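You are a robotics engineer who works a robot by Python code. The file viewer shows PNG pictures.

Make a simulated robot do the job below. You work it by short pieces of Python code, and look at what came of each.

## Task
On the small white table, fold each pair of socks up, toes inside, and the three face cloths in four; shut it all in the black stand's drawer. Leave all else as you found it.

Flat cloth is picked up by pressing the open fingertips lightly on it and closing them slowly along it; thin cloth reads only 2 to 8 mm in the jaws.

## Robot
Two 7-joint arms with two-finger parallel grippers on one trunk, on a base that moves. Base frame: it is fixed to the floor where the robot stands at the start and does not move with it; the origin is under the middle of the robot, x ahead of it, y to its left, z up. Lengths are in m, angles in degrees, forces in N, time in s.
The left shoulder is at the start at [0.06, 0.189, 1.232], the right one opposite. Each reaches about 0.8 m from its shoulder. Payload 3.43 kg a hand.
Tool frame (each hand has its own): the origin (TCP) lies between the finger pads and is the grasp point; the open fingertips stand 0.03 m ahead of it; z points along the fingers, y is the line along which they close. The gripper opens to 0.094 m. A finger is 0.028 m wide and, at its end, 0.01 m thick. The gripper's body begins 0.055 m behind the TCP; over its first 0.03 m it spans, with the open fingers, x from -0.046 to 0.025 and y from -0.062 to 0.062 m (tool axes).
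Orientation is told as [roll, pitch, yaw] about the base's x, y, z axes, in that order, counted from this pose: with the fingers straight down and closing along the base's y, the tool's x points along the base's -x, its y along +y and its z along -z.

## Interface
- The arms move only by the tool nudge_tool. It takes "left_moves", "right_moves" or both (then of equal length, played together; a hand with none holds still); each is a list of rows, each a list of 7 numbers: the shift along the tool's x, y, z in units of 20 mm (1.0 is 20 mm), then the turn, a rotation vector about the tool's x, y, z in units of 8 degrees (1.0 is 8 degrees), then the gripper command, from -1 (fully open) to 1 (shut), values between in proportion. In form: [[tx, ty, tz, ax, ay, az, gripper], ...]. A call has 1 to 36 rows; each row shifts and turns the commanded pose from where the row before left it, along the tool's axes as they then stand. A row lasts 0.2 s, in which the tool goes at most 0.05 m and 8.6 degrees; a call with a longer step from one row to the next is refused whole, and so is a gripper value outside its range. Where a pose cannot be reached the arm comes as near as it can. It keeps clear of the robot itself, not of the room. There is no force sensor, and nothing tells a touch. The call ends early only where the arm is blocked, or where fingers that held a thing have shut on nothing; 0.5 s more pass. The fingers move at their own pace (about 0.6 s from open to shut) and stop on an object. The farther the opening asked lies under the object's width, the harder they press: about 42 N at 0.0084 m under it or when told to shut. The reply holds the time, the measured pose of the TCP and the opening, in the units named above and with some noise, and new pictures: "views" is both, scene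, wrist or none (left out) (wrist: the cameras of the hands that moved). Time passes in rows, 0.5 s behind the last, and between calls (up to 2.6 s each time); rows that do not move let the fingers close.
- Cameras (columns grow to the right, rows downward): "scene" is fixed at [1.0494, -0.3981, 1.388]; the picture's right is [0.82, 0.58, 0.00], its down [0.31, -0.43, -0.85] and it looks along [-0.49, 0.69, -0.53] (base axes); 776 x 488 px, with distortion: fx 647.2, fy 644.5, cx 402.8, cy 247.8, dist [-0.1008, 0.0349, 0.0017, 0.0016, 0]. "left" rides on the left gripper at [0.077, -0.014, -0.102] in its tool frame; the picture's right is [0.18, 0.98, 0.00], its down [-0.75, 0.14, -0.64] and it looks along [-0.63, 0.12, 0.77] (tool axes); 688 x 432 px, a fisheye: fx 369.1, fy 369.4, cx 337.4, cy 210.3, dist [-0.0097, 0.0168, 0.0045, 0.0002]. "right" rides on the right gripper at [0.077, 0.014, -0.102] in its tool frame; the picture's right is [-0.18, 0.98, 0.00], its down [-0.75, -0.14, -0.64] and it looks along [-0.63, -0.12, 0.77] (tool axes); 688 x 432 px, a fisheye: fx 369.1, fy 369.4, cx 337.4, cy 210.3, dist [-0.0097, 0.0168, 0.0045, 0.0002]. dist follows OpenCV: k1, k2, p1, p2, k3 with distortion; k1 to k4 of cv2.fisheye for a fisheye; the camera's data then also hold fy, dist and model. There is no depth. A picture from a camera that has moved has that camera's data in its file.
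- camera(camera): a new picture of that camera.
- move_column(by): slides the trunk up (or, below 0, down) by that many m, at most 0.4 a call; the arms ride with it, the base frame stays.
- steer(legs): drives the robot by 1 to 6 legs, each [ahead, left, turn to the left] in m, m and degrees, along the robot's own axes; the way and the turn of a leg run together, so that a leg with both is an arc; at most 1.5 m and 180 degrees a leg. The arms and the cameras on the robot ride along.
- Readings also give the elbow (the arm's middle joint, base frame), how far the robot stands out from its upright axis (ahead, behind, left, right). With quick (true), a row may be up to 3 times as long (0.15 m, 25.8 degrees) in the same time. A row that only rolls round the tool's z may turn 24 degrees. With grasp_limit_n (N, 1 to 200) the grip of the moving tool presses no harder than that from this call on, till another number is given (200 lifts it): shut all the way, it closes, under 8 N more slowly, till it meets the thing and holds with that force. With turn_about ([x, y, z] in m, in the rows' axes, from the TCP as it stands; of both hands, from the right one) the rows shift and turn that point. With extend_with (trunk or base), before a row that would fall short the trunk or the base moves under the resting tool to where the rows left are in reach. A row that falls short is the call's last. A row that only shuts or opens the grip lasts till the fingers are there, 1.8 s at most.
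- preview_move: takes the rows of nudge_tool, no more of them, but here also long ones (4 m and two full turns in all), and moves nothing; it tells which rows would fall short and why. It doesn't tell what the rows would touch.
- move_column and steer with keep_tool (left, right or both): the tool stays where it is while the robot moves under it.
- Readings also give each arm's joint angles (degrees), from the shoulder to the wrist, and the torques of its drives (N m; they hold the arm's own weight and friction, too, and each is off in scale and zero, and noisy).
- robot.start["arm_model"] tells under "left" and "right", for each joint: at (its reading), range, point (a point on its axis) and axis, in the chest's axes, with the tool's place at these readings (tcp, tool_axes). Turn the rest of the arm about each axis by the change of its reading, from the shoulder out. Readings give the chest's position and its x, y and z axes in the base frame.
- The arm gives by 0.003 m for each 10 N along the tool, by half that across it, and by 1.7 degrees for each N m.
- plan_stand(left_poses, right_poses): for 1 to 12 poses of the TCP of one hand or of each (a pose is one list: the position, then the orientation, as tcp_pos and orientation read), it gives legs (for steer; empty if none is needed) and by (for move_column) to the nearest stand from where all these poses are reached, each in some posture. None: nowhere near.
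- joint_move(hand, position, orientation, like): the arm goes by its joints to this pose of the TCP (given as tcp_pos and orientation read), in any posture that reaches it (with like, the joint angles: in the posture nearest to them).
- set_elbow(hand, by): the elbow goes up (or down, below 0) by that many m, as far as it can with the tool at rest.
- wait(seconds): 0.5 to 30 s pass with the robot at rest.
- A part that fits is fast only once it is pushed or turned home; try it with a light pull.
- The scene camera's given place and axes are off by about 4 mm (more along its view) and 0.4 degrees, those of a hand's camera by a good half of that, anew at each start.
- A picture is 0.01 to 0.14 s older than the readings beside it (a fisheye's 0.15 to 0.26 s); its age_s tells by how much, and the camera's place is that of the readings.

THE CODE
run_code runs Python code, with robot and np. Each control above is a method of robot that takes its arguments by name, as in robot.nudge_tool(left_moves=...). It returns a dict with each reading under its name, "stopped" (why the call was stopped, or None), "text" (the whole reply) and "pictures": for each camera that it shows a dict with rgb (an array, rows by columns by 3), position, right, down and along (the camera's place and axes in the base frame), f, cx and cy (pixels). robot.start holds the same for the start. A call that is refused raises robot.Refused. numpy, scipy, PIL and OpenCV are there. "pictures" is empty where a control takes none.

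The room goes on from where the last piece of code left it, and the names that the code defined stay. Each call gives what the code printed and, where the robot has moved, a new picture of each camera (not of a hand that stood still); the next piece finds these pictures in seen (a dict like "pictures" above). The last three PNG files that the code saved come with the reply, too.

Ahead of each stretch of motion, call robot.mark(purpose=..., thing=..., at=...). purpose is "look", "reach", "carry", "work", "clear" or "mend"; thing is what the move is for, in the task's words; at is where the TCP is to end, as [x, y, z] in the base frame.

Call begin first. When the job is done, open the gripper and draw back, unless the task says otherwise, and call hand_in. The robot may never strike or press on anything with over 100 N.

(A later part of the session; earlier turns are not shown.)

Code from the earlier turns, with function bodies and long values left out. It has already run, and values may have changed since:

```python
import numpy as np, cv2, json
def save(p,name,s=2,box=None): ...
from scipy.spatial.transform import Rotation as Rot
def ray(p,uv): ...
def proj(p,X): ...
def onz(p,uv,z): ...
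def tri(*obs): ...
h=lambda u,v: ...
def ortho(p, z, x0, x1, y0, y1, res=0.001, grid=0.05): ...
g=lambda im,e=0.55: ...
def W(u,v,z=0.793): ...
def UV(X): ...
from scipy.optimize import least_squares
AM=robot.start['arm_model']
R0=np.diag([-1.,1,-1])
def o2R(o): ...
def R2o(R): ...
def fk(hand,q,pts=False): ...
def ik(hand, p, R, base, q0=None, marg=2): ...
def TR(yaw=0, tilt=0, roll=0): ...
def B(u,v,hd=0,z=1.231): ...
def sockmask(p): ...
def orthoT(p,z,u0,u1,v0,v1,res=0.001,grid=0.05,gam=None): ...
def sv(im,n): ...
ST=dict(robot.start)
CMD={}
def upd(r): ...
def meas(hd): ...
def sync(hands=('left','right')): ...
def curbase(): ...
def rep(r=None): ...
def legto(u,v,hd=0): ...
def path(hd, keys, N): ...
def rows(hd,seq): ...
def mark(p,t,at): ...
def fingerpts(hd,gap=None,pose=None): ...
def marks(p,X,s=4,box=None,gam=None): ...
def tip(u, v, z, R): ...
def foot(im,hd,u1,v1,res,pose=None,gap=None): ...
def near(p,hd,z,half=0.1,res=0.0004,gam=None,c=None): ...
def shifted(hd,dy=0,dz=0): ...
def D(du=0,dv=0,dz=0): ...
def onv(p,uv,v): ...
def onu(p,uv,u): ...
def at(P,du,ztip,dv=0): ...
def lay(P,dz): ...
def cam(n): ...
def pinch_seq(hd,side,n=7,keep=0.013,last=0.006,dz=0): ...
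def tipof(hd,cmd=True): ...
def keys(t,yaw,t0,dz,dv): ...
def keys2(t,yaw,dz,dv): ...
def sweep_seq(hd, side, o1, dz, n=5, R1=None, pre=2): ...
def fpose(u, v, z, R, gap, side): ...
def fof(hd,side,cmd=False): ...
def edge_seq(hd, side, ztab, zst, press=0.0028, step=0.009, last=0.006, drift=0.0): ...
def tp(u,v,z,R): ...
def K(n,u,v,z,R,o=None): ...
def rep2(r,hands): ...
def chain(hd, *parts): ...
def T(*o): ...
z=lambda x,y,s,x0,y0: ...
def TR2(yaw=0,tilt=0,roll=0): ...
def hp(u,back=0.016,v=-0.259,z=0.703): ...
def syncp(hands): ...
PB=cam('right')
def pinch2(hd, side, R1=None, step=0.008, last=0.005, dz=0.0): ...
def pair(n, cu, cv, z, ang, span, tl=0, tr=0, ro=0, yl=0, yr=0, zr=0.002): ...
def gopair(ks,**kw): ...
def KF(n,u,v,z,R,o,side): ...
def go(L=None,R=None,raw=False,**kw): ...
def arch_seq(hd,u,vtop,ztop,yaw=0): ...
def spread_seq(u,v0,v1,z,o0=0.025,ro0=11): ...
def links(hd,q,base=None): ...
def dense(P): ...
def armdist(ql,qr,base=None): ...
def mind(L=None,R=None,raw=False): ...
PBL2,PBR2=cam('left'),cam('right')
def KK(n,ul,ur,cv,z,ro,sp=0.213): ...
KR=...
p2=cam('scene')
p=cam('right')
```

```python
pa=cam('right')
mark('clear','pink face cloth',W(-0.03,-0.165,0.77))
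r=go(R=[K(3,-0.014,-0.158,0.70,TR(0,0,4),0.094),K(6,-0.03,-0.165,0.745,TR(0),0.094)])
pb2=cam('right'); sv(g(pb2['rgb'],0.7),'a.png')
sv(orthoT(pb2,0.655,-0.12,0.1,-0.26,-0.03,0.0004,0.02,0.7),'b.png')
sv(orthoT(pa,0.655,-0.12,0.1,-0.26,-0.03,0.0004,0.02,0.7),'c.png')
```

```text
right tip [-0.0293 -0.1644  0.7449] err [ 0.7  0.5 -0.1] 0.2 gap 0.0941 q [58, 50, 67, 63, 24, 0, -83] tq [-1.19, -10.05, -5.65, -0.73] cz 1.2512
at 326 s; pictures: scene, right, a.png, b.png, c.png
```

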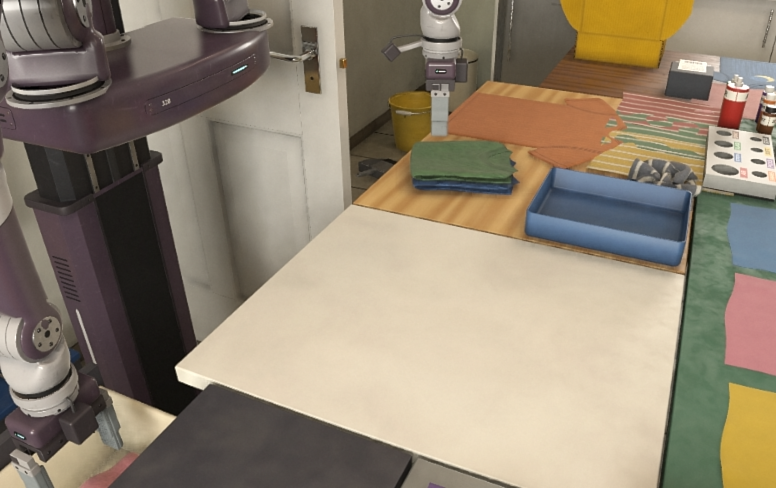

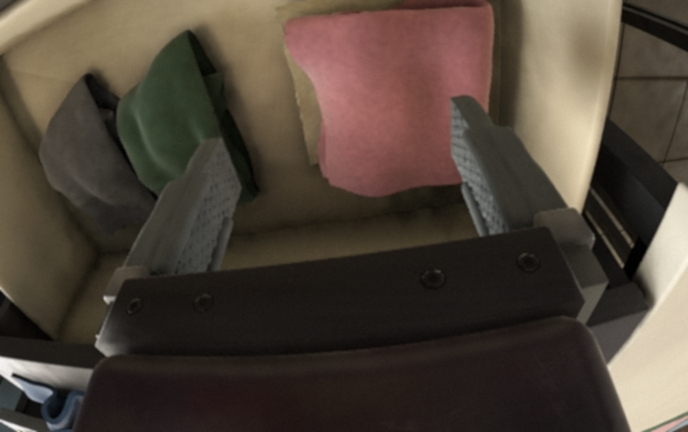

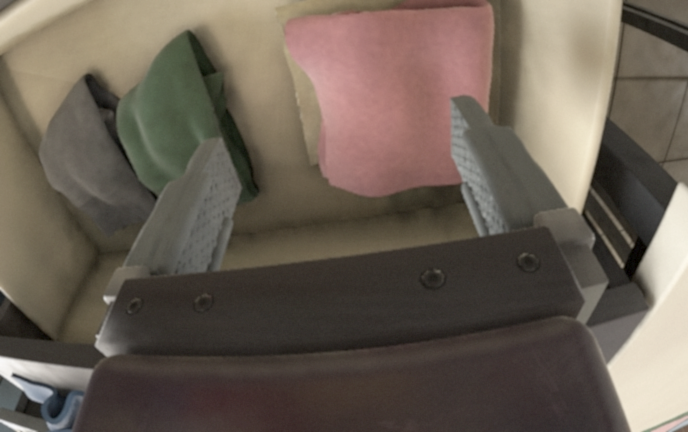

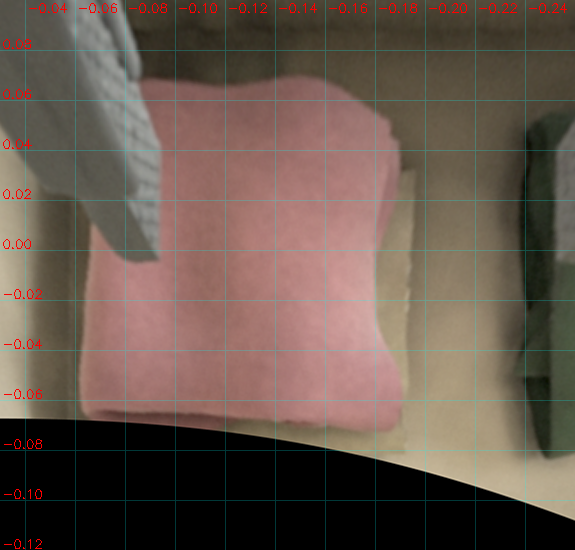

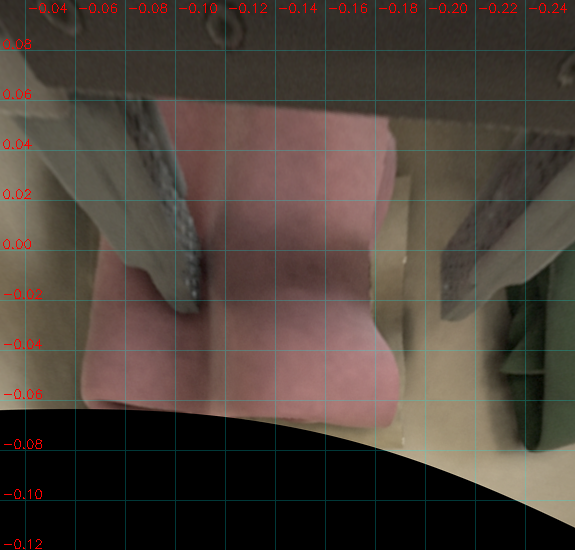

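```python
KR=[K(4,-0.03,-0.19,0.845,TR(0),0.094),K(13,0.09,-0.44,0.98,TR(0),0.07)]
print(go(R=KR,dry=True))
print(legto(-0.243,-0.38), ST['stands out'], ST['left_elbow'], ST['right_elbow'])
```

```text
right_moves 13 max step 0.0477 0.0
right hand would fall short: row 13 (row 13: joint 6 at its end (1 is at the shoulder); short by 0.031 m and 0.0 degrees; no clear posture reaches the last pose from here; it does with the base 0.1 m ahead and 0.0 to the left; it does with the tool turned by [-15.0, -3.0, 0.0] degrees about the base axes; with extend_with the robot looks for a place from which the rows are in reach)
{'right': [(array([ 0.42774014, -0.21644142,  0.80278623]), array([[-0.97895476, -0.20407738,  0.        ],
       [-0.20407738,  0.97895476,  0.        ],
       [-0.        ,  0.        , -1.        ]]), np.float64(0.094)), (array([ 0.428892  , -0.22196685,  0.82935303]), array([[-0.97895476, -0.20407738,  0.        ],
       [-0.20407738,  0.97895476,  0.        ],
       [-0.        ,  0.        , -1.        ]]), np.float64(0.094)), (array([ 0.4305254 , -0.22980224,  0.85374331]), array([[-0.97895476, -0.20407738, -0.        ],
       [-0.20407738,  0.97895476,  0.        ],
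       [-0.        ,  0.        , -1.        ]]), np.float64(0.094)), (array([ 0.43240606, -0.23882373,  0.875     ]), array([[-0.97895476, -0.20407738, -0.        ],
       [-0.20407738,  0.97895476, -0.        ],
       [-0.        ,  0.        , -1.        ]]), np.float64(0.094)), (array([ 0.43666431, -0.25000556,  0.89413728]), array([[-0.97895476, -0.20407738, -0.        ],
       [-0.20407738,  0.97895476, -0.        ],
       [-0.        ,  0.        , -1.        ]]), np.float64(0.09133333333333334)), (array([ 0.44535372, -0.26494654,  0.91268136]), array([[-0.97895476, -0.20407738, -0.        ],
       [-0.20407738,  0.97895476, -0.        ],
       [-0.        ,  0.        , -1.        ]]), np.float64(0.08866666666666667)), (array([ 0.45812486, -0.28345958,  0.9304432 ]), array([[-0.97895476, -0.20407738, -0.        ],
       [-0.20407738,  0.97895476, -0.        ],
       [-0.        ,  0.        , -1.        ]]), np.float64(0.08600000000000001)), (array([ 0.47462831, -0.30535756,  0.94723373]), array([[-0.97895476, -0.20407738, -0.        ],
       [-0.20407738,  0.97895476, -0.        ],
       [-0.        ,  0.        , -1.        ]]), np.float64(0.08333333333333334)), (array([ 0.49451462, -0.33045338,  0.96286391]), array([[-0.97895476, -0.20407738, -0.        ],
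       [-0.20407738,  0.97895476, -0.        ],
       [-0.        ,  0.        , -1.        ]]), np.float64(0.08066666666666666)), (array([ 0.51743438, -0.35855995,  0.97714468]), array([[-0.97895476, -0.20407738, -0.        ],
       [-0.20407738,  0.97895476, -0.        ],
       [-0.        ,  0.        , -1.        ]]), np.float64(0.078)), (array([ 0.54303814, -0.38949017,  0.98988698]), array([[-0.97895476, -0.20407738, -0.        ],
       [-0.20407738,  0.97895476, -0.        ],
       [-0.        ,  0.        , -1.        ]]), np.float64(0.07533333333333334)), (array([ 0.57097648, -0.42305693,  1.00090178]), array([[-0.97895476, -0.20407738, -0.        ],
       [-0.20407738,  0.97895476, -0.        ],
       [-0.        ,  0.        , -1.        ]]), np.float64(0.07266666666666667)), (array([ 0.60089998, -0.45907313,  1.01      ]), array([[-0.97895476, -0.20407738, -0.        ],
       [-0.20407738,  0.97895476, -0.        ],
       [-0.        ,  0.        , -1.        ]]), np.float64(0.07))]}
[-0.004862183001033457, -0.6465239973322672, 0.0754950984898155] [0.45, 0.25, 0.36, 0.49] [0.358, 0.4821, 1.441] [0.4019, -0.1881, 1.251]
at 326 s; pictures: scene
```

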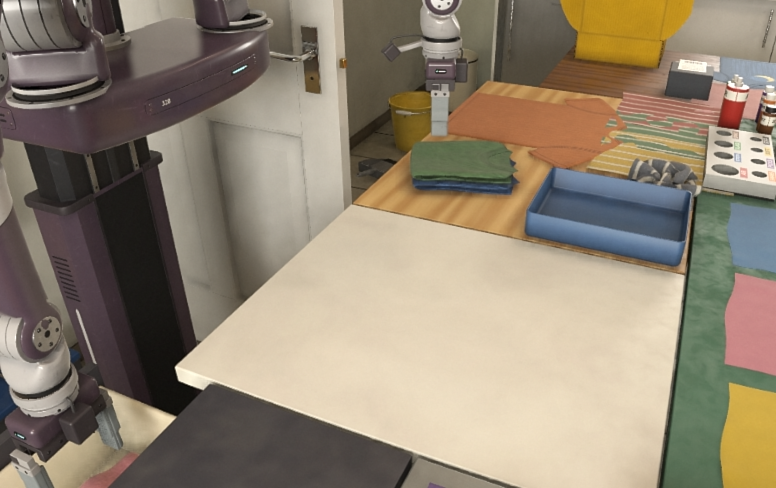

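```python
KR=[K(4,-0.025,-0.175,0.85,TR(0),0.085),K(10,0.09,-0.20,0.965,TR(0),0.06)]
mark('reach','blue face cloth',W(0.09,-0.20,0.995))
r=go(R=KR)
mark('reach','blue face cloth',W(0.09,-0.45,0.995))
r=robot.steer(legs=[legto(-0.243,0.017)]); upd(r); sync(); print(r['stopped'], curbase(), tipof('right'), tipof('left'))
pb1=cam('right'); sv(g(pb1['rgb'],0.7),'a.png')
sv(orthoT(pb1,0.80,0.04,0.38,-0.56,-0.28,0.0004,0.02,0.7),'b.png')
```

```text
right tip [ 0.0915 -0.1998  0.9654] err [1.6 0.2 0.4] 0.2 gap 0.0601 q [46, 50, -5, 115, 0, 20, -45] tq [-0.03, -12.75, -7.8, -2.77] cz 1.2508
None (0.1857, -0.0875, 12.2, 1.251) [ 0.0879 -0.4556  0.9642] [0.1545     0.3128     0.96117906]
at 331 s; pictures: scene, right, left, a.png, b.png
```

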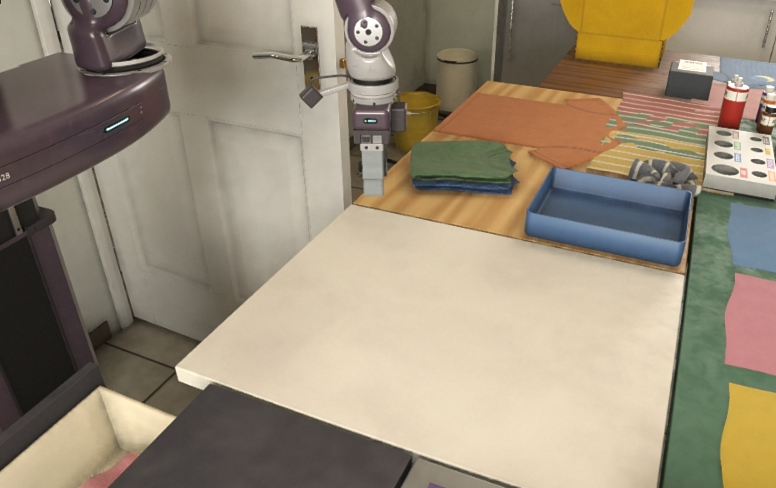

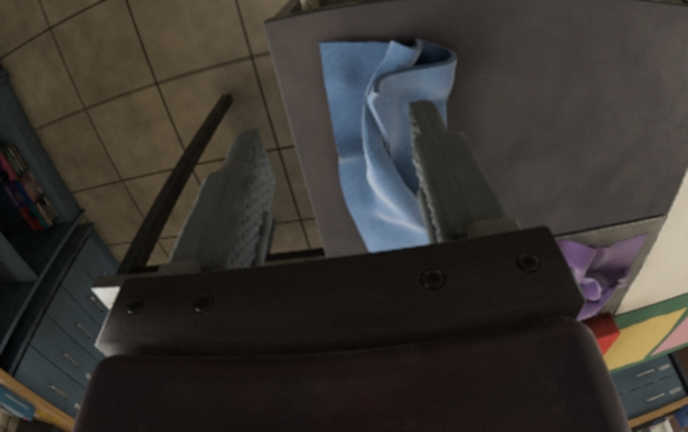

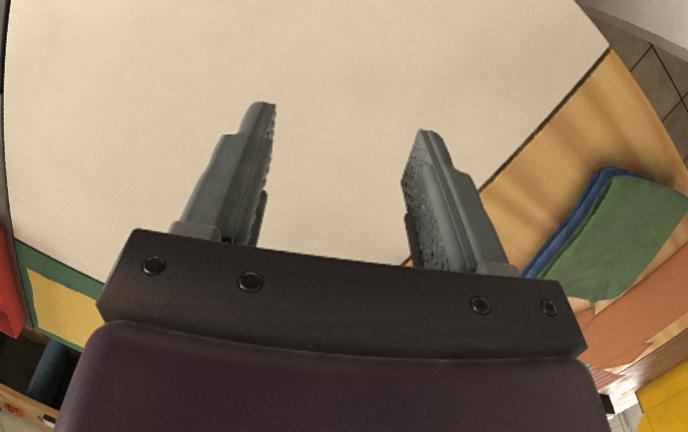

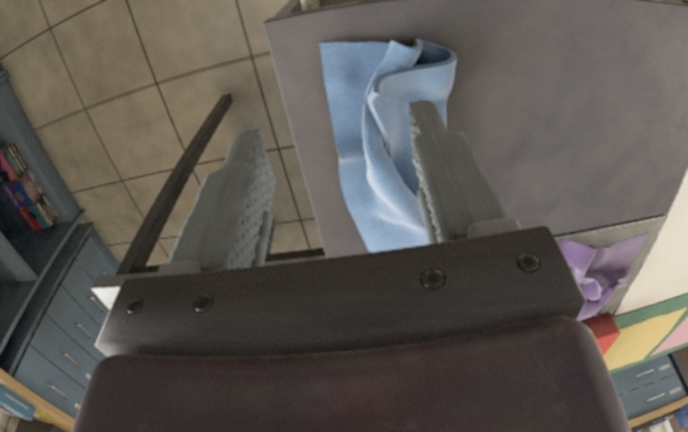

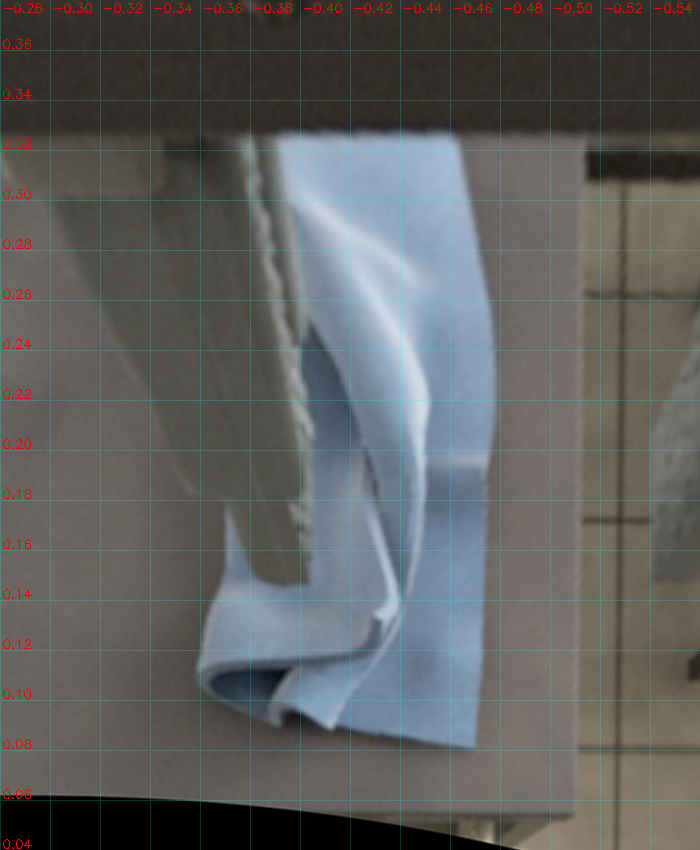

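```python
print('scene cam', UV(np.array([1.0494,-0.3981,1.388])))
print('pole foot', onz(pb1,(229,97),0.0))
for px in [(200,140),(160,205),(122,270)]:
    print([np.round(onz(pb1,px,z),3) for z in (0.2,0.5,0.8)])
im=g(pb1['rgb'],0.7)[20:270,290:490]; sv(cv2.resize(im,None,fx=4,fy=4,interpolation=cv2.INTER_CUBIC),'a.png')
pics=[k for k,v in globals().items() if isinstance(v,dict) and 'rgb' in v]
for k in pics:
    p=globals()[k]; c=UV(np.array(p['position']))
    if c[1]<-0.1 and c[2]>0.9: print(k,np.round(c,3))
```

```text
scene cam [ 0.5415 -0.4718  1.388 ]
pole foot [[ 0.9715745  -0.81875917  0.        ]]
[array([[ 1.02 , -0.862,  0.2  ]]), array([[ 0.854, -0.733,  0.5  ]]), array([[ 0.689, -0.604,  0.8  ]])]
[array([[ 1.265, -1.064,  0.2  ]]), array([[ 1.018, -0.867,  0.5  ]]), array([[ 0.77 , -0.671,  0.8  ]])]
[array([[ 1.63 , -1.377,  0.2  ]]), array([[ 1.26 , -1.076,  0.5  ]]), array([[ 0.891, -0.775,  0.8  ]])]
S [ 0.542 -0.472  1.388]
s [ 0.542 -0.472  1.388]
P2R [-0.074 -0.136  1.146]
PE [-0.116 -0.15   0.933]
PB [-0.121 -0.488  1.032]
PP [ 0.01  -0.22   1.079]
PL1 [ 0.224 -0.165  0.932]
PR1 [ 0.008 -0.195  0.966]
PBR2 [ 0.244 -0.302  1.183]
p2 [ 0.542 -0.472  1.388]
pb1 [ 0.012 -0.442  1.097]
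at 331 s; pictures: a.png
```

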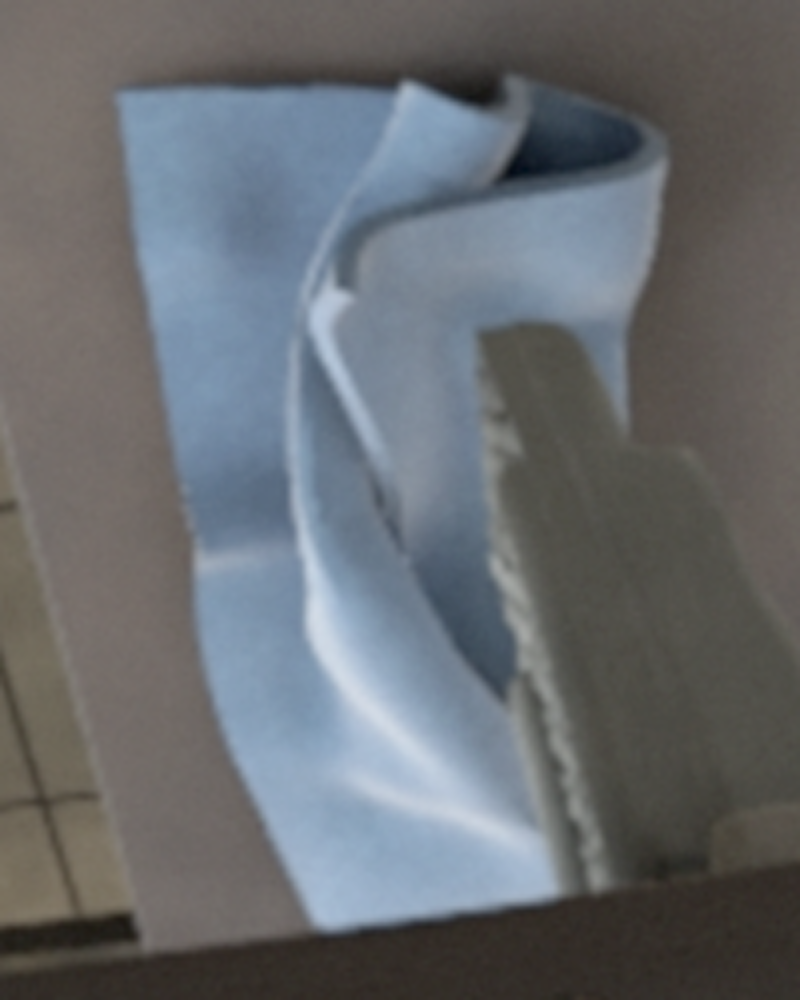

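```python
sv(g(PBR2['rgb'],0.7),'a.png')
sv(orthoT(PBR2,0.80,0.04,0.38,-0.56,-0.28,0.0004,0.02,0.7),'b.png')
sv(orthoT(PB,0.80,0.04,0.38,-0.56,-0.28,0.0004,0.02,0.7),'c.png')
```

```text
at 331 s; pictures: a.png, b.png, c.png
```

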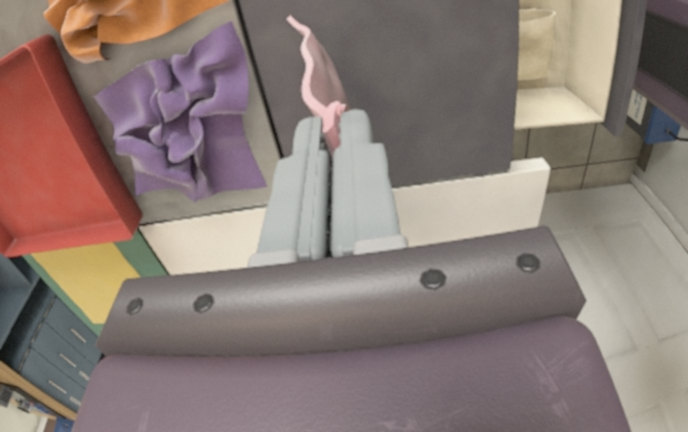

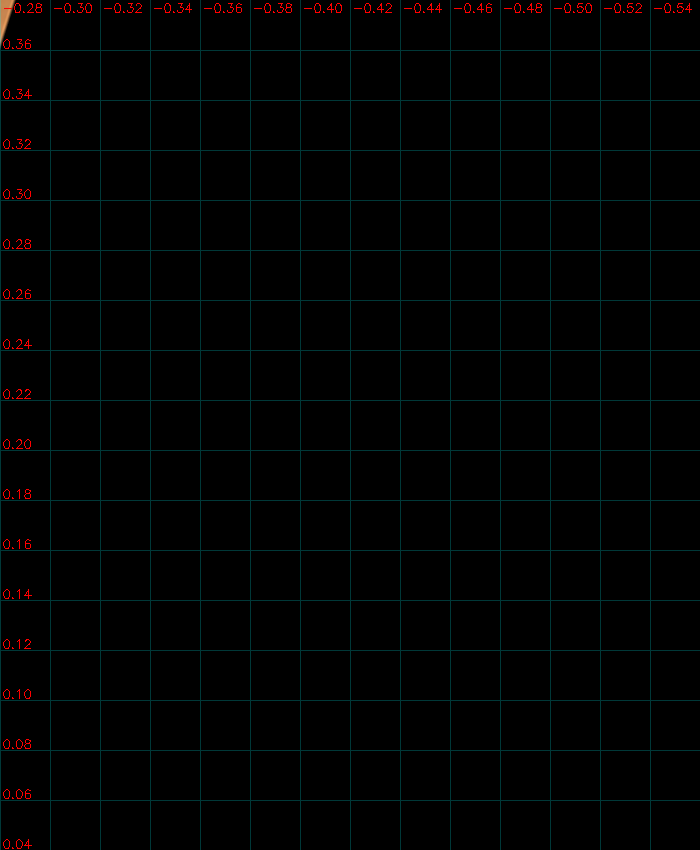

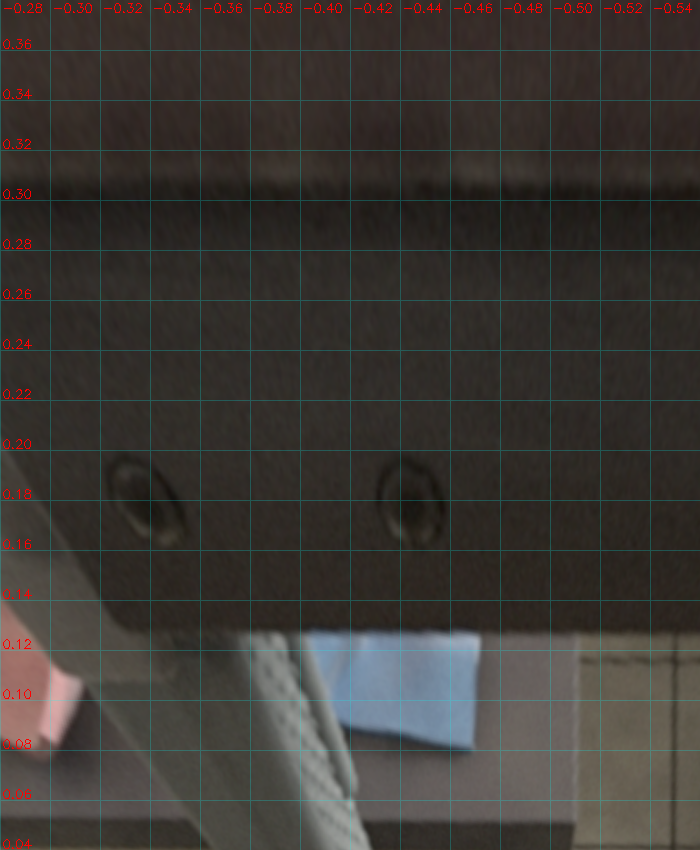

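```python
mark('reach','blue face cloth',W(0.088,-0.456,0.995))
r=robot.steer(legs=[legto(-0.243,-0.49)],keep_tool='right'); upd(r); sync(); print(r['stopped'], curbase(), UV(np.array(list(curbase()[:2])+[0])), tipof('right'), tipof('left'))
print(ST['left_joint angles'],ST['right_joint angles'],UV(np.array(ST['left_elbow'])),UV(np.array(ST['right_elbow'])))
pl1=cam('left'); sv(g(pl1['rgb'],0.7),'a.png')
sv(orthoT(pl1,0.80,0.04,0.38,-0.56,-0.28,0.0004,0.02,0.7),'b.png')
```

```text
None (0.2858, -0.5791, 11.4, 1.2509) [-0.243  -0.4932  0.    ] [ 0.0878     -0.4571      0.96527906] [ 0.1542 -0.1925  0.96  ]
[18.8, 30.7, 27.9, 102.6, 0.2, 18.7, 1.0] [-40.1, 46.8, -4.1, 122.2, -0.6, 15.0, 40.3] [ 0.0385 -0.2311  1.441 ] [ 0.005  -0.5244  1.4528]
at 341 s; pictures: scene, left, a.png, b.png
```

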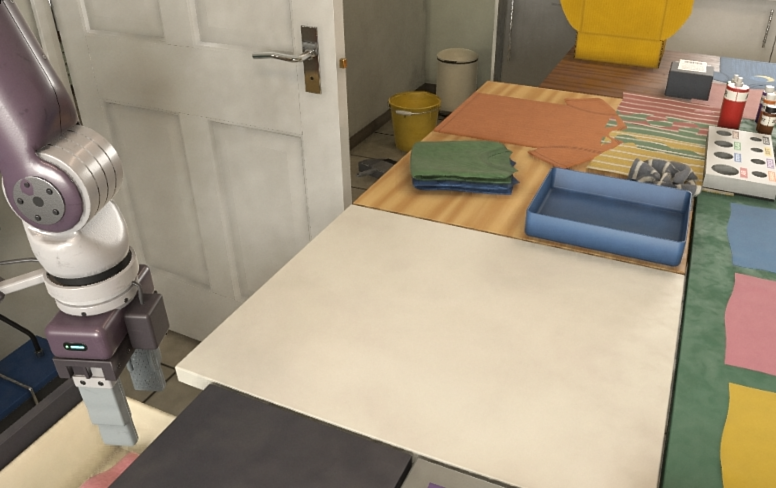

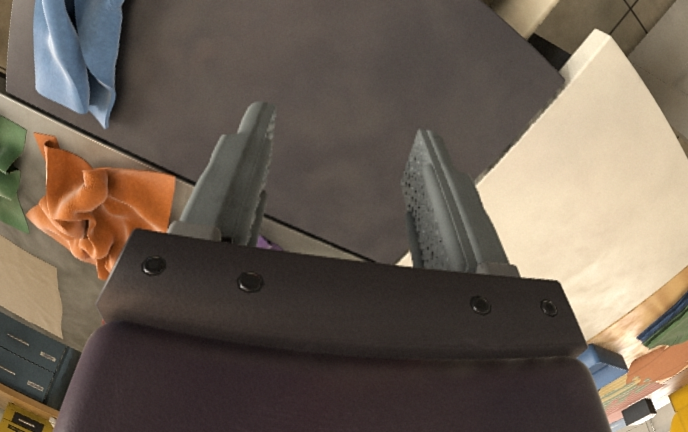

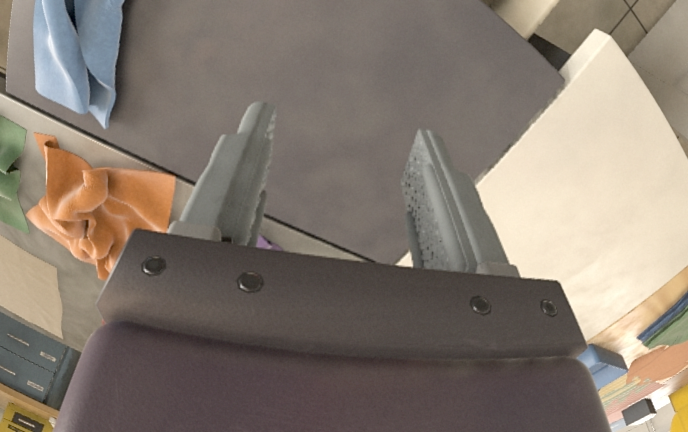

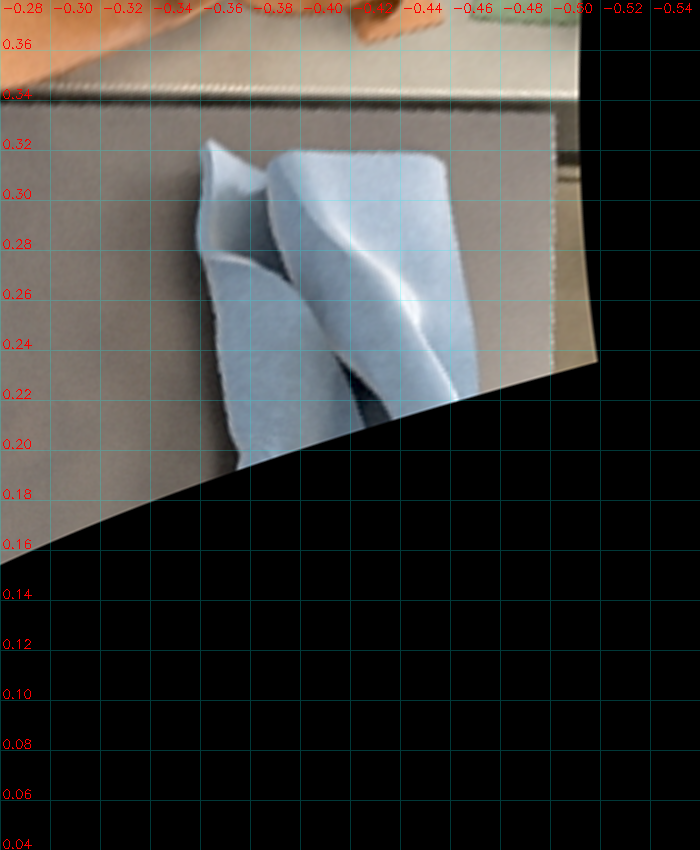

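```python
im=g(pl1['rgb'],0.8)[0:150,0:170]; sv(cv2.resize(im,None,fx=6,fy=6,interpolation=cv2.INTER_CUBIC),'a.png')
KRr=[K(6,0.22,-0.465,0.93,TR(4,-3,1),0.056),K(11,0.31,-0.445,0.845,TR(8,-5,1.5),0.054)]
KLl=[K(6,0.12,-0.31,0.93,TR(8,3,0),0.05),K(11,0.097,-0.45,0.85,TR(-2,3,1.5),0.046)]
print(np.round(mind(KLl,KRr),3))
_=go(L=KLl,R=KRr,dry=True)
```

```text
[0.253 0.237 0.22  0.206 0.195 0.187 0.182 0.178 0.16  0.137 0.111]
left_moves 11 max step 0.0377 2.1
right_moves 11 max step 0.028 0.9
right hand would fall short: row 11 (row 11: joint 6 at its end (1 is at the shoulder); short by 0.019 m and 1.0 degrees; no clear posture reaches the last pose from here; it does with the base 0.1 m ahead and 0.0 to the left; it does with the tool turned by [14.0, -6.0, -1.0] degrees about the base axes; with extend_with the robot looks for a place from which the rows are in reach)
at 341 s; pictures: scene, a.png
```

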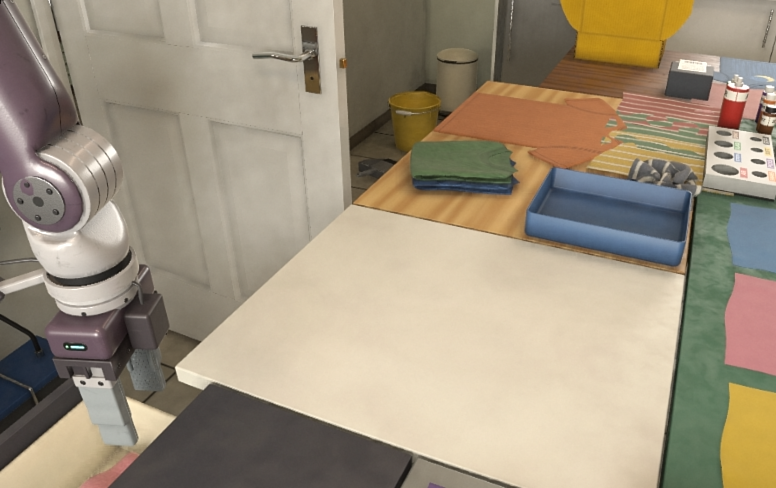

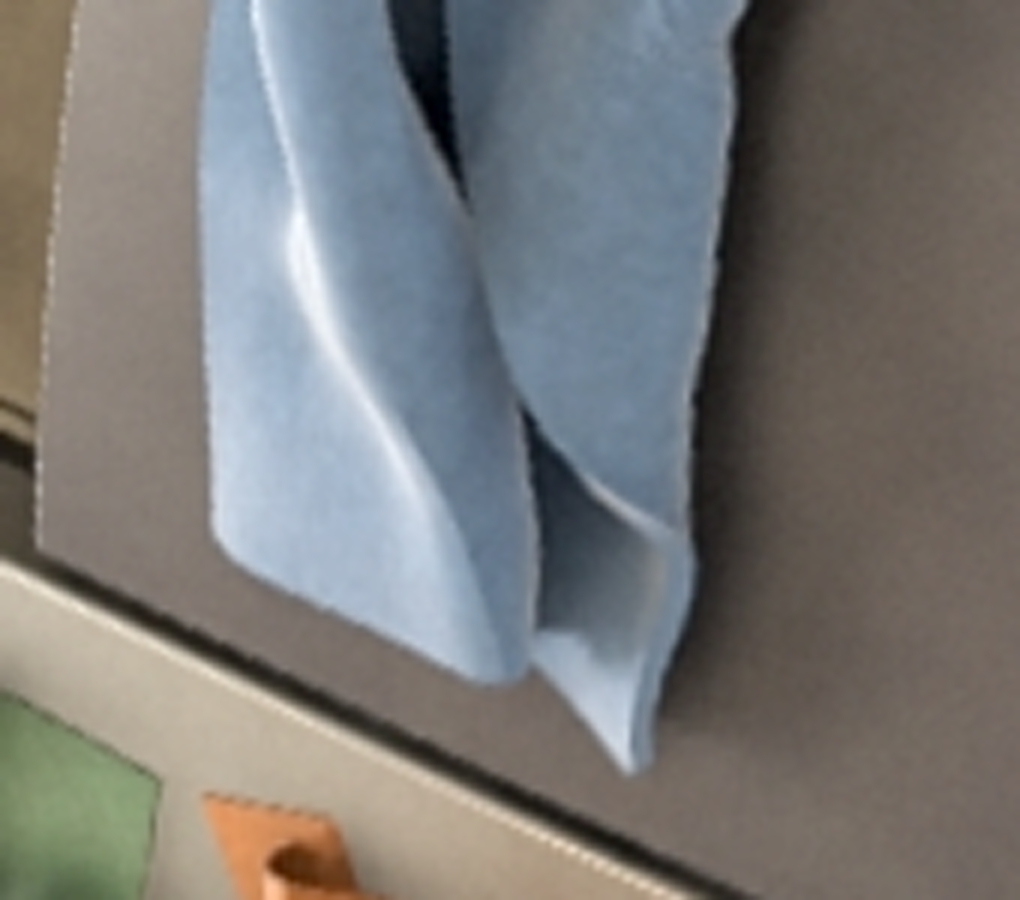

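```python
print(ST['trunk travel left (down, up)'])
for tr in (0,3,6,9):
  for tl in (0,4,8):
    KRr=[K(6,0.22,-0.47,0.93,TR(4,tr*0.7,1),0.056),K(11,0.305,-0.445,0.845,TR(8,tr,1.5),0.054),K(15,0.31,-0.445,0.802,TR(8,tr,1.5),0.054)]
    KLl=[K(6,0.12,-0.31,0.93,TR(8,tl,0),0.05),K(11,0.097,-0.45,0.85,TR(-2,tl,1.5),0.046),K(15,0.097,-0.455,0.80,TR(-2,tl,1.5),0.046)]
    A={'left_moves':rows('left',path('left',KLl,15)),'right_moves':rows('right',path('right',KRr,15))}
    t=robot.preview_move(**A)['text']
    print(tr,tl,np.round(mind(KLl,KRr)[-6:],3),t[:110])
```

```text
[-0.823, 0.167]
0 0 [0.105 0.094 0.092 0.09  0.088 0.088] every row is in reach
0 4 [0.124 0.113 0.111 0.109 0.107 0.106] every row is in reach
0 8 [0.101 0.09  0.088 0.086 0.085 0.084] every row is in reach
3 0 [0.103 0.092 0.09  0.089 0.087 0.087] every row is in reach
3 4 [0.123 0.113 0.111 0.11  0.108 0.107] every row is in reach
3 8 [0.098 0.087 0.084 0.082 0.08  0.08 ] every row is in reach
6 0 [0.101 0.091 0.088 0.087 0.085 0.085] every row is in reach
6 4 [0.122 0.113 0.111 0.109 0.108 0.107] every row is in reach
6 8 [0.095 0.084 0.081 0.079 0.077 0.076] every row is in reach
9 0 [0.099 0.089 0.086 0.085 0.083 0.083] every row is in reach
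9 4 [0.121 0.112 0.11  0.109 0.107 0.107] every row is in reach
9 8 [0.092 0.081 0.079 0.076 0.074 0.073] every row is in reach
at 341 s; pictures: scene
```

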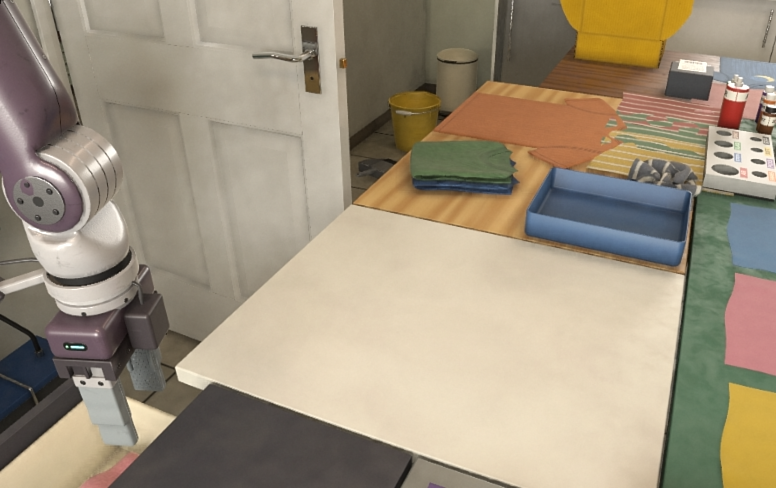

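```python
def sim(L=None,R=None,raw=False,base=None,q=None,show=True):
    K_={k:v for k,v in(('left',L),('right',R)) if v}
    if raw: N=max(len(v) for v in K_.values()); SQ={k:list(v)+[v[-1]]*(N-len(v)) for k,v in K_.items()}
    else: N=max(v[-1][0] for v in K_.values()); SQ={hd:path(hd,v,N) for hd,v in K_.items()}
    q={hd:np.array(ST[hd+'_joint angles']) for hd in('left','right')} if q is None else dict(q); out=[]
    base=curbase() if base is None else base
    for i in range(N):
        for hd in SQ: q[hd]=ik(hd,SQ[hd][i][0],SQ[hd][i][1],base,q[hd],0)[0]
        d=armdist(q['left'],q['right'],base); out.append(d[0])
        if show and (i%2==0 or i==N-1): print(i+1,d,q['left'].round().astype(int),q['right'].round().astype(int))
    return out,q
tr,tl=3,4
KRr=[K(6,0.22,-0.47,0.93,TR(4,tr*0.7,1),0.056),K(11,0.305,-0.445,0.845,TR(8,tr,1.5),0.054),K(15,0.31,-0.445,0.802,TR(8,tr,1.5),0.054)]
KLl=[K(6,0.12,-0.31,0.93,TR(8,tl,0),0.05),K(11,0.097,-0.45,0.85,TR(-2,tl,1.5),0.046),K(15,0.097,-0.455,0.80,TR(-2,tl,1.5),0.046)]
o,q=sim(KLl,KRr)
for hd in q: print(hd,UV(np.array(links(hd,q[hd]))).round(3))
print(AM['left']['range'])
```

```text
1 (0.255, array([ 0.133, -0.212,  1.232]), array([ 0.11 , -0.463,  1.199])) [ 17  29  29 105   1  16   0] [-37  49  -5 119  -1  17  37]
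3 (0.224, array([ 0.135, -0.245,  0.981]), array([ 0.157, -0.468,  0.985])) [ 11  27  32 109   2   9   1] [-33  54  -7 111   0  20  31]
5 (0.198, array([ 0.123, -0.288,  0.968]), array([ 0.199, -0.47 ,  0.969])) [  4  26  36 111  -2   3   9] [-29  60  -8 102   0  24  26]
7 (0.181, array([ 0.113, -0.339,  0.949]), array([ 0.24 , -0.468,  0.948])) [ -7  18  55  99 -15   4  28] [-27  68 -10  92   0  28  22]
9 (0.144, array([ 0.063, -0.406,  1.261]), array([ 0.135, -0.528,  1.284])) [-22  18  68  84 -21   7  43] [-26  80 -12  75   1  35  18]
11 (0.113, array([ 0.058, -0.443,  1.227]), array([ 0.114, -0.539,  1.246])) [-29  25  71  74 -23   8  50] [-26  91 -14  60   1  40  17]
13 (0.11, array([ 0.059, -0.447,  1.2  ]), array([ 0.114, -0.541,  1.217])) [-30  30  74  67 -24   8  52] [-26  96 -14  53   1  42  17]
15 (0.107, array([ 0.06 , -0.449,  1.177]), array([ 0.111, -0.542,  1.192])) [-30  35  75  61 -26   7  54] [-26 101 -14  47   1  43  17]
left [[-0.183 -0.306  1.152]
 [-0.183 -0.306  1.252]
 [-0.106 -0.352  1.382]
 [ 0.013 -0.422  1.296]
 [ 0.055 -0.446  1.216]
 [ 0.08  -0.46   1.034]
 [ 0.085 -0.459  0.965]
 [ 0.095 -0.456  0.83 ]]
right [[-0.186 -0.684  1.151]
 [-0.186 -0.684  1.251]
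 [-0.045 -0.617  1.222]
 [ 0.1   -0.548  1.197]
 [ 0.178 -0.51   1.163]
 [ 0.298 -0.452  1.037]
 [ 0.302 -0.45   0.967]
 [ 0.308 -0.446  0.832]]
[[-129.0, 129.0], [-18.0, 155.0], [-26.0, 95.0], [2.0, 147.0], [-164.0, 164.0], [-115.0, 55.0], [-172.0, 172.0]]
at 341 s; pictures: none, as the robot has not moved
```

```python
KRr=[K(6,0.22,-0.465,0.93,TR(4,1.5,1),0.058),K(11,0.308,-0.452,0.86,TR(8,2,1.5),0.058)]
KLl=[K(6,0.12,-0.31,0.93,TR(8,3,0),0.052),K(11,0.097,-0.425,0.875,TR(-1,3,1.5),0.05)]
print(np.round(mind(KLl,KRr),3))
mark('reach','blue face cloth',W(0.308,-0.452,0.89))
r=go(L=KLl,R=KRr)
print(armdist(np.array(ST['left_joint angles']),np.array(ST['right_joint angles'])))
pl2=cam('left'); pr2=cam('right')
sv(near(pl2,'left',0.801,0.09,0.0003,0.8,c=(0.13,-0.44)),'a.png'); sv(near(pr2,'right',0.803,0.09,0.0003,0.7,c=(0.3,-0.44)),'b.png')
```

```text
[0.25  0.234 0.217 0.203 0.192 0.186 0.182 0.177 0.166 0.15  0.133]
left tip [ 0.0973 -0.4253  0.8747] err [ 0.2 -0.4  0.4] 0.4 gap 0.0504 q [-25, 21, 67, 83, -23, 8, 48] tq [-0.55, -9.78, -3.77, -2.46] cz 1.2509
right tip [ 0.3086 -0.4528  0.86  ] err [ 0.6 -0.7  0.4] 0.1 gap 0.0569 q [-25, 87, -12, 61, 1, 42, 16] tq [-1.1, -16.64, -10.65, -4.68] cz 1.2509
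(0.134, array([ 0.063, -0.425,  1.241]), array([ 0.123, -0.543,  1.259]))
at 344 s; pictures: scene, right, left, a.png, b.png
```

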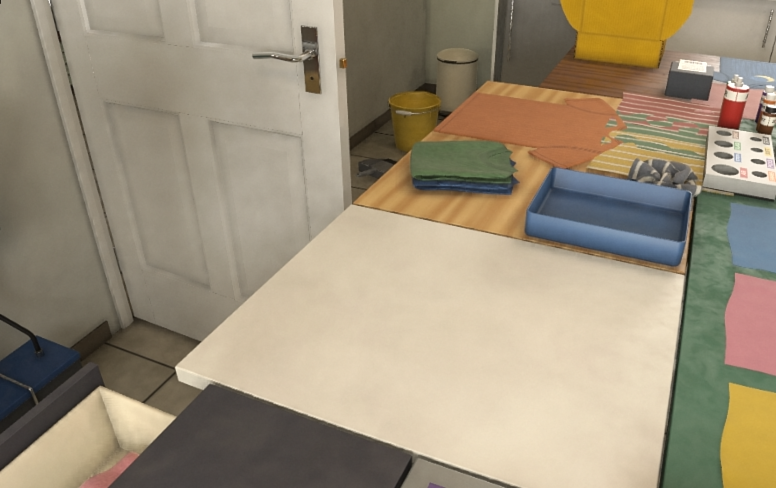

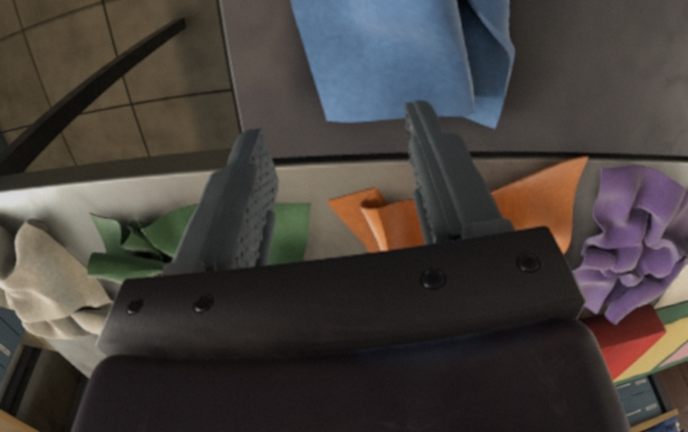

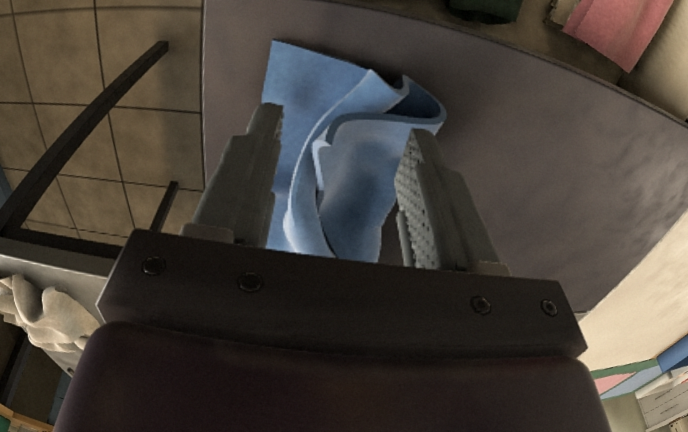

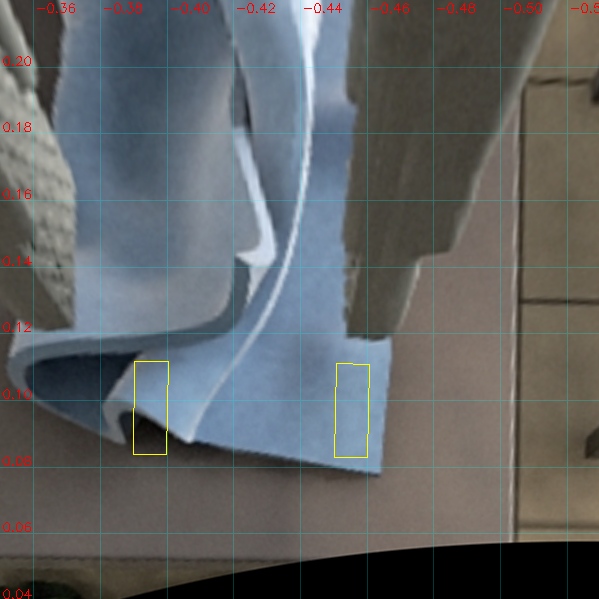

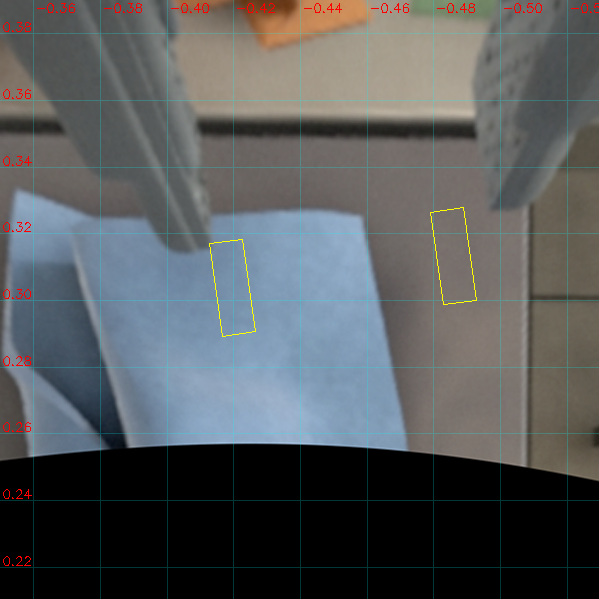

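```python
RL=TR(-5,3,1.5); RR=TR(10,1,1.5)
KLl=[K(4,0.095,-0.458,0.832,RL,0.05),K(7,0.095,-0.459,0.809,RL,0.05),K(9,0.0965,-0.449,0.8045,RL,0.05),K(11,0.0965,-0.4485,0.799,RL,0.05)]
KRr=[K(4,0.3095,-0.447,0.83,RR,0.05),K(8,0.3095,-0.445,0.808,RR,0.05),K(11,0.3095,-0.445,0.8015,RR,0.05)]
o,q=sim(KLl,KRr)
_=go(L=KLl,R=KRr,dry=True)
```

```text
1 (0.122, array([ 0.067, -0.435,  1.228]), array([ 0.123, -0.542,  1.244])) [-27  25  65  81 -22   7  46] [-25  90 -12  57   1  44  15]
3 (0.107, array([ 0.064, -0.45 ,  1.219]), array([ 0.111, -0.546,  1.228])) [-30  30  66  76 -23   7  48] [-26  94 -13  52   2  46  14]
5 (0.103, array([ 0.065, -0.454,  1.201]), array([ 0.115, -0.544,  1.208])) [-30  33  68  71 -24   6  49] [-26  97 -13  48   2  47  14]
7 (0.101, array([ 0.066, -0.454,  1.187]), array([ 0.112, -0.544,  1.193])) [-30  36  69  68 -25   6  50] [-26 100 -13  44   2  48  14]
9 (0.107, array([ 0.069, -0.447,  1.17 ]), array([ 0.116, -0.542,  1.181])) [-29  36  70  67 -26   6  50] [-26 102 -14  42   2  49  14]
11 (0.108, array([ 0.069, -0.446,  1.164]), array([ 0.116, -0.542,  1.176])) [-28  37  71  65 -27   6  50] [-26 103 -14  40   2  49  14]
left_moves 11 max step 0.0172 1.5
right_moves 11 max step 0.0085 0.8
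every row is in reach
at 344 s; pictures: scene
```

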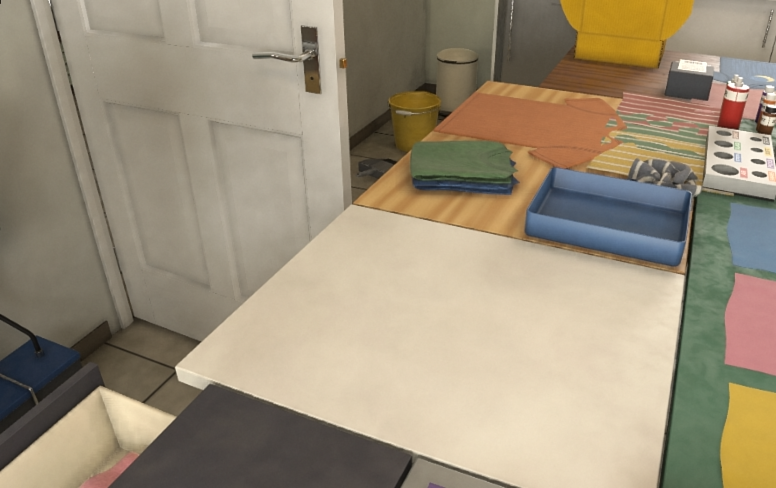

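```python
q0=np.array(ST['right_joint angles']); P=tp(0.3095,-0.447,0.835,RR)
for d3 in (-15,-25,-35):
    qq=q0.copy(); qq[2]+=d3; qq[0]-=d3*0.3; qq[4]-=d3*0.8
    s=ik('right',P,RR,curbase(),qq,2)
    print(d3,s,UV(np.array(links('right',s[0])))[3].round(3))
    c0=CMD['right']; CMD['right']=(P,RR)
    o,q=sim(KLl,[K(5,0.3095,-0.445,0.815,RR,0.05),K(11,0.3095,-0.445,0.8015,RR,0.05)],q={'left':np.array(ST['left_joint angles']),'right':s[0]},show=False); CMD['right']=c0
    print(np.round(o,3),q['right'])
print(ST['right_tcp_pos'],ST['right_orientation'])
def rpy(R): return Rot.from_matrix(R@R0.T).as_euler('xyz',degrees=True)
print(rpy(meas('right')[1]),rpy(RR))
```

```text
-15 (array([-25.5,  98.4, -19.8,  53.6,   1.6,  46.5,  14.1]), 0.0, 0.0) [ 0.104 -0.549  1.226]
[0.117 0.109 0.103 0.101 0.101 0.101 0.1   0.103 0.107 0.107 0.108] [-25.7 106.1 -18.9  42.2   1.5  49.4  14.4]
-25 (array([-25.5,  98.4, -19.8,  53.6,   1.6,  46.5,  14.1]), 0.0, 0.0) [ 0.104 -0.549  1.226]
[0.117 0.109 0.103 0.101 0.101 0.101 0.1   0.103 0.107 0.107 0.108] [-25.7 106.1 -18.9  42.2   1.5  49.4  14.4]
-35 (array([-25.5,  98.4, -19.8,  53.6,   1.6,  46.5,  14.1]), 0.0, 0.0) [ 0.104 -0.549  1.226]
[0.117 0.109 0.103 0.101 0.101 0.101 0.1   0.103 0.107 0.107 0.108] [-25.7 106.1 -18.9  42.2   1.5  49.4  14.4]
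[0.8168, -0.428, 0.8904] [1.4, -1.9, 19.8]
[ 1.4 -1.9 19.8] [ 1.5       -1.        21.7754951]
at 344 s; pictures: none, as the robot has not moved
```

```python
def nullscan(hd,P,R,q0,j=1,vals=None):
    out=[]; base=curbase()
    Rb=Rot.from_euler('z',base[2],degrees=True).as_matrix(); pc=Rb.T@(np.array(P)-np.array([base[0],base[1],base[3]])); Rc=Rb.T@R
    rg=np.array(AM[hd]['range']); idx=[i for i in range(7) if i!=j]
    for x in vals:
        def f(z):
            q=np.zeros(7); q[idx]=z; q[j]=x; a,B_=fk(hd,q)
            return np.r_[(a-pc)*1000,np.degrees(Rot.from_matrix(B_@Rc.T).as_rotvec())*3]
        s=least_squares(f,np.clip(q0[idx],rg[idx,0]+.1,rg[idx,1]-.1),bounds=(rg[idx,0],rg[idx,1]))
        q=np.zeros(7); q[idx]=s.x; q[j]=x
        if np.linalg.norm(s.fun)<2: out.append(q)
    return out
ql=np.array([-30,37,71,65,-27,6,50.]); qr=np.array([-26,103,-14,40,2,49,14.])
PLf=tp(0.096,-0.462,0.80,RL); PRf=tp(0.311,-0.458,0.802,RR)
QL=nullscan('left',PLf,RL,ql,1,range(20,110,8)); QR=nullscan('right',PRf,RR,qr,2,range(-60,27,10))
for a in QL:
    print(a.round().astype(int),UV(np.array(links('left',a)))[3].round(3),[armdist(a,b)[0] for b in QR])
for b in QR: print(b.round().astype(int),UV(np.array(links('right',b)))[3].round(3))
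print(UV(np.array(ST['left_elbow'])),UV(np.array(ST['right_elbow'])),UV(np.array(links('left',np.array(ST['left_joint angles'])))).round(3))
```

```text
[-31  28  93  41  -9  16  35] [-0.017 -0.407  1.281] [0.119, 0.124, 0.127, 0.127, 0.126, 0.123, 0.117]
[-31  36  73  62 -19   8  45] [ 0.016 -0.427  1.296] [0.106, 0.108, 0.109, 0.109, 0.109, 0.107, 0.104]
[-31  44  57  76 -63   3  89] [ 0.04  -0.442  1.303] [0.095, 0.096, 0.097, 0.097, 0.096, 0.096, 0.095]
[ -31   52   41   88 -142    4  168] [ 0.058 -0.453  1.306] [0.087, 0.087, 0.087, 0.087, 0.087, 0.087, 0.087]
[-31  60  26  99  21  -7   5] [ 0.073 -0.461  1.307] [0.081, 0.08, 0.079, 0.079, 0.08, 0.08, 0.082]
[-31  76  -4 117  14 -11  12] [ 0.088 -0.47   1.307] [0.074, 0.072, 0.071, 0.071, 0.072, 0.073, 0.075]
[-31  84 -20 125  14 -11  12] [ 0.088 -0.47   1.307] [0.074, 0.072, 0.071, 0.071, 0.072, 0.073, 0.075]
[-24 120 -40  46   1  53  13] [ 0.089 -0.563  1.166]
[-24 111 -30  48   2  49  13] [ 0.098 -0.559  1.183]
[-24 105 -20  47   2  47  13] [ 0.102 -0.557  1.19 ]
[-24 100 -10  42   2  47  13] [ 0.103 -0.556  1.192]
[-24  95   0  36   2  48  13] [ 0.101 -0.557  1.188]
[-24  92  10  26   2  50  13] [ 0.095 -0.56   1.177]
[-24  91  20  12   1  55  13] [ 0.083 -0.565  1.157]
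[ 0.0107 -0.3988  1.372 ] [ 0.1053 -0.5482  1.2669] [[-0.183 -0.307  1.152]
 [-0.183 -0.307  1.252]
 [-0.132 -0.332  1.4  ]
 [ 0.012 -0.401  1.373]
 [ 0.056 -0.421  1.293]
 [ 0.083 -0.434  1.111]
 [ 0.087 -0.432  1.042]
 [ 0.095 -0.428  0.907]]
at 344 s; pictures: none, as the robot has not moved
```

```python
mark('reach','blue face cloth',W(0.0965,-0.4485,0.829))
r=robot.set_elbow(hand='left',by=-0.01); upd(r); print(r['stopped'],ST['left_joint angles'],UV(np.array(ST['left_elbow'])),tipof('left',False))
o,q=sim(KLl,KRr,show=False); print(np.round(o,3),q)
```

```text
None [-25.2, 15.3, 76.2, 75.5, -15.0, 11.1, 39.2] [-0.0041 -0.3916  1.3668] [ 0.0971     -0.4253      0.87493014]
[0.13  0.121 0.114 0.111 0.109 0.108 0.107 0.109 0.112 0.112 0.112] {'left': array([-28.5,  34.2,  76.9,  59.1, -18.1,   8. ,  41.8]), 'right': array([-25.6, 103.6, -13.7,  39.4,   1.5,  49.4,  14.3])}
at 345 s; pictures: scene
```

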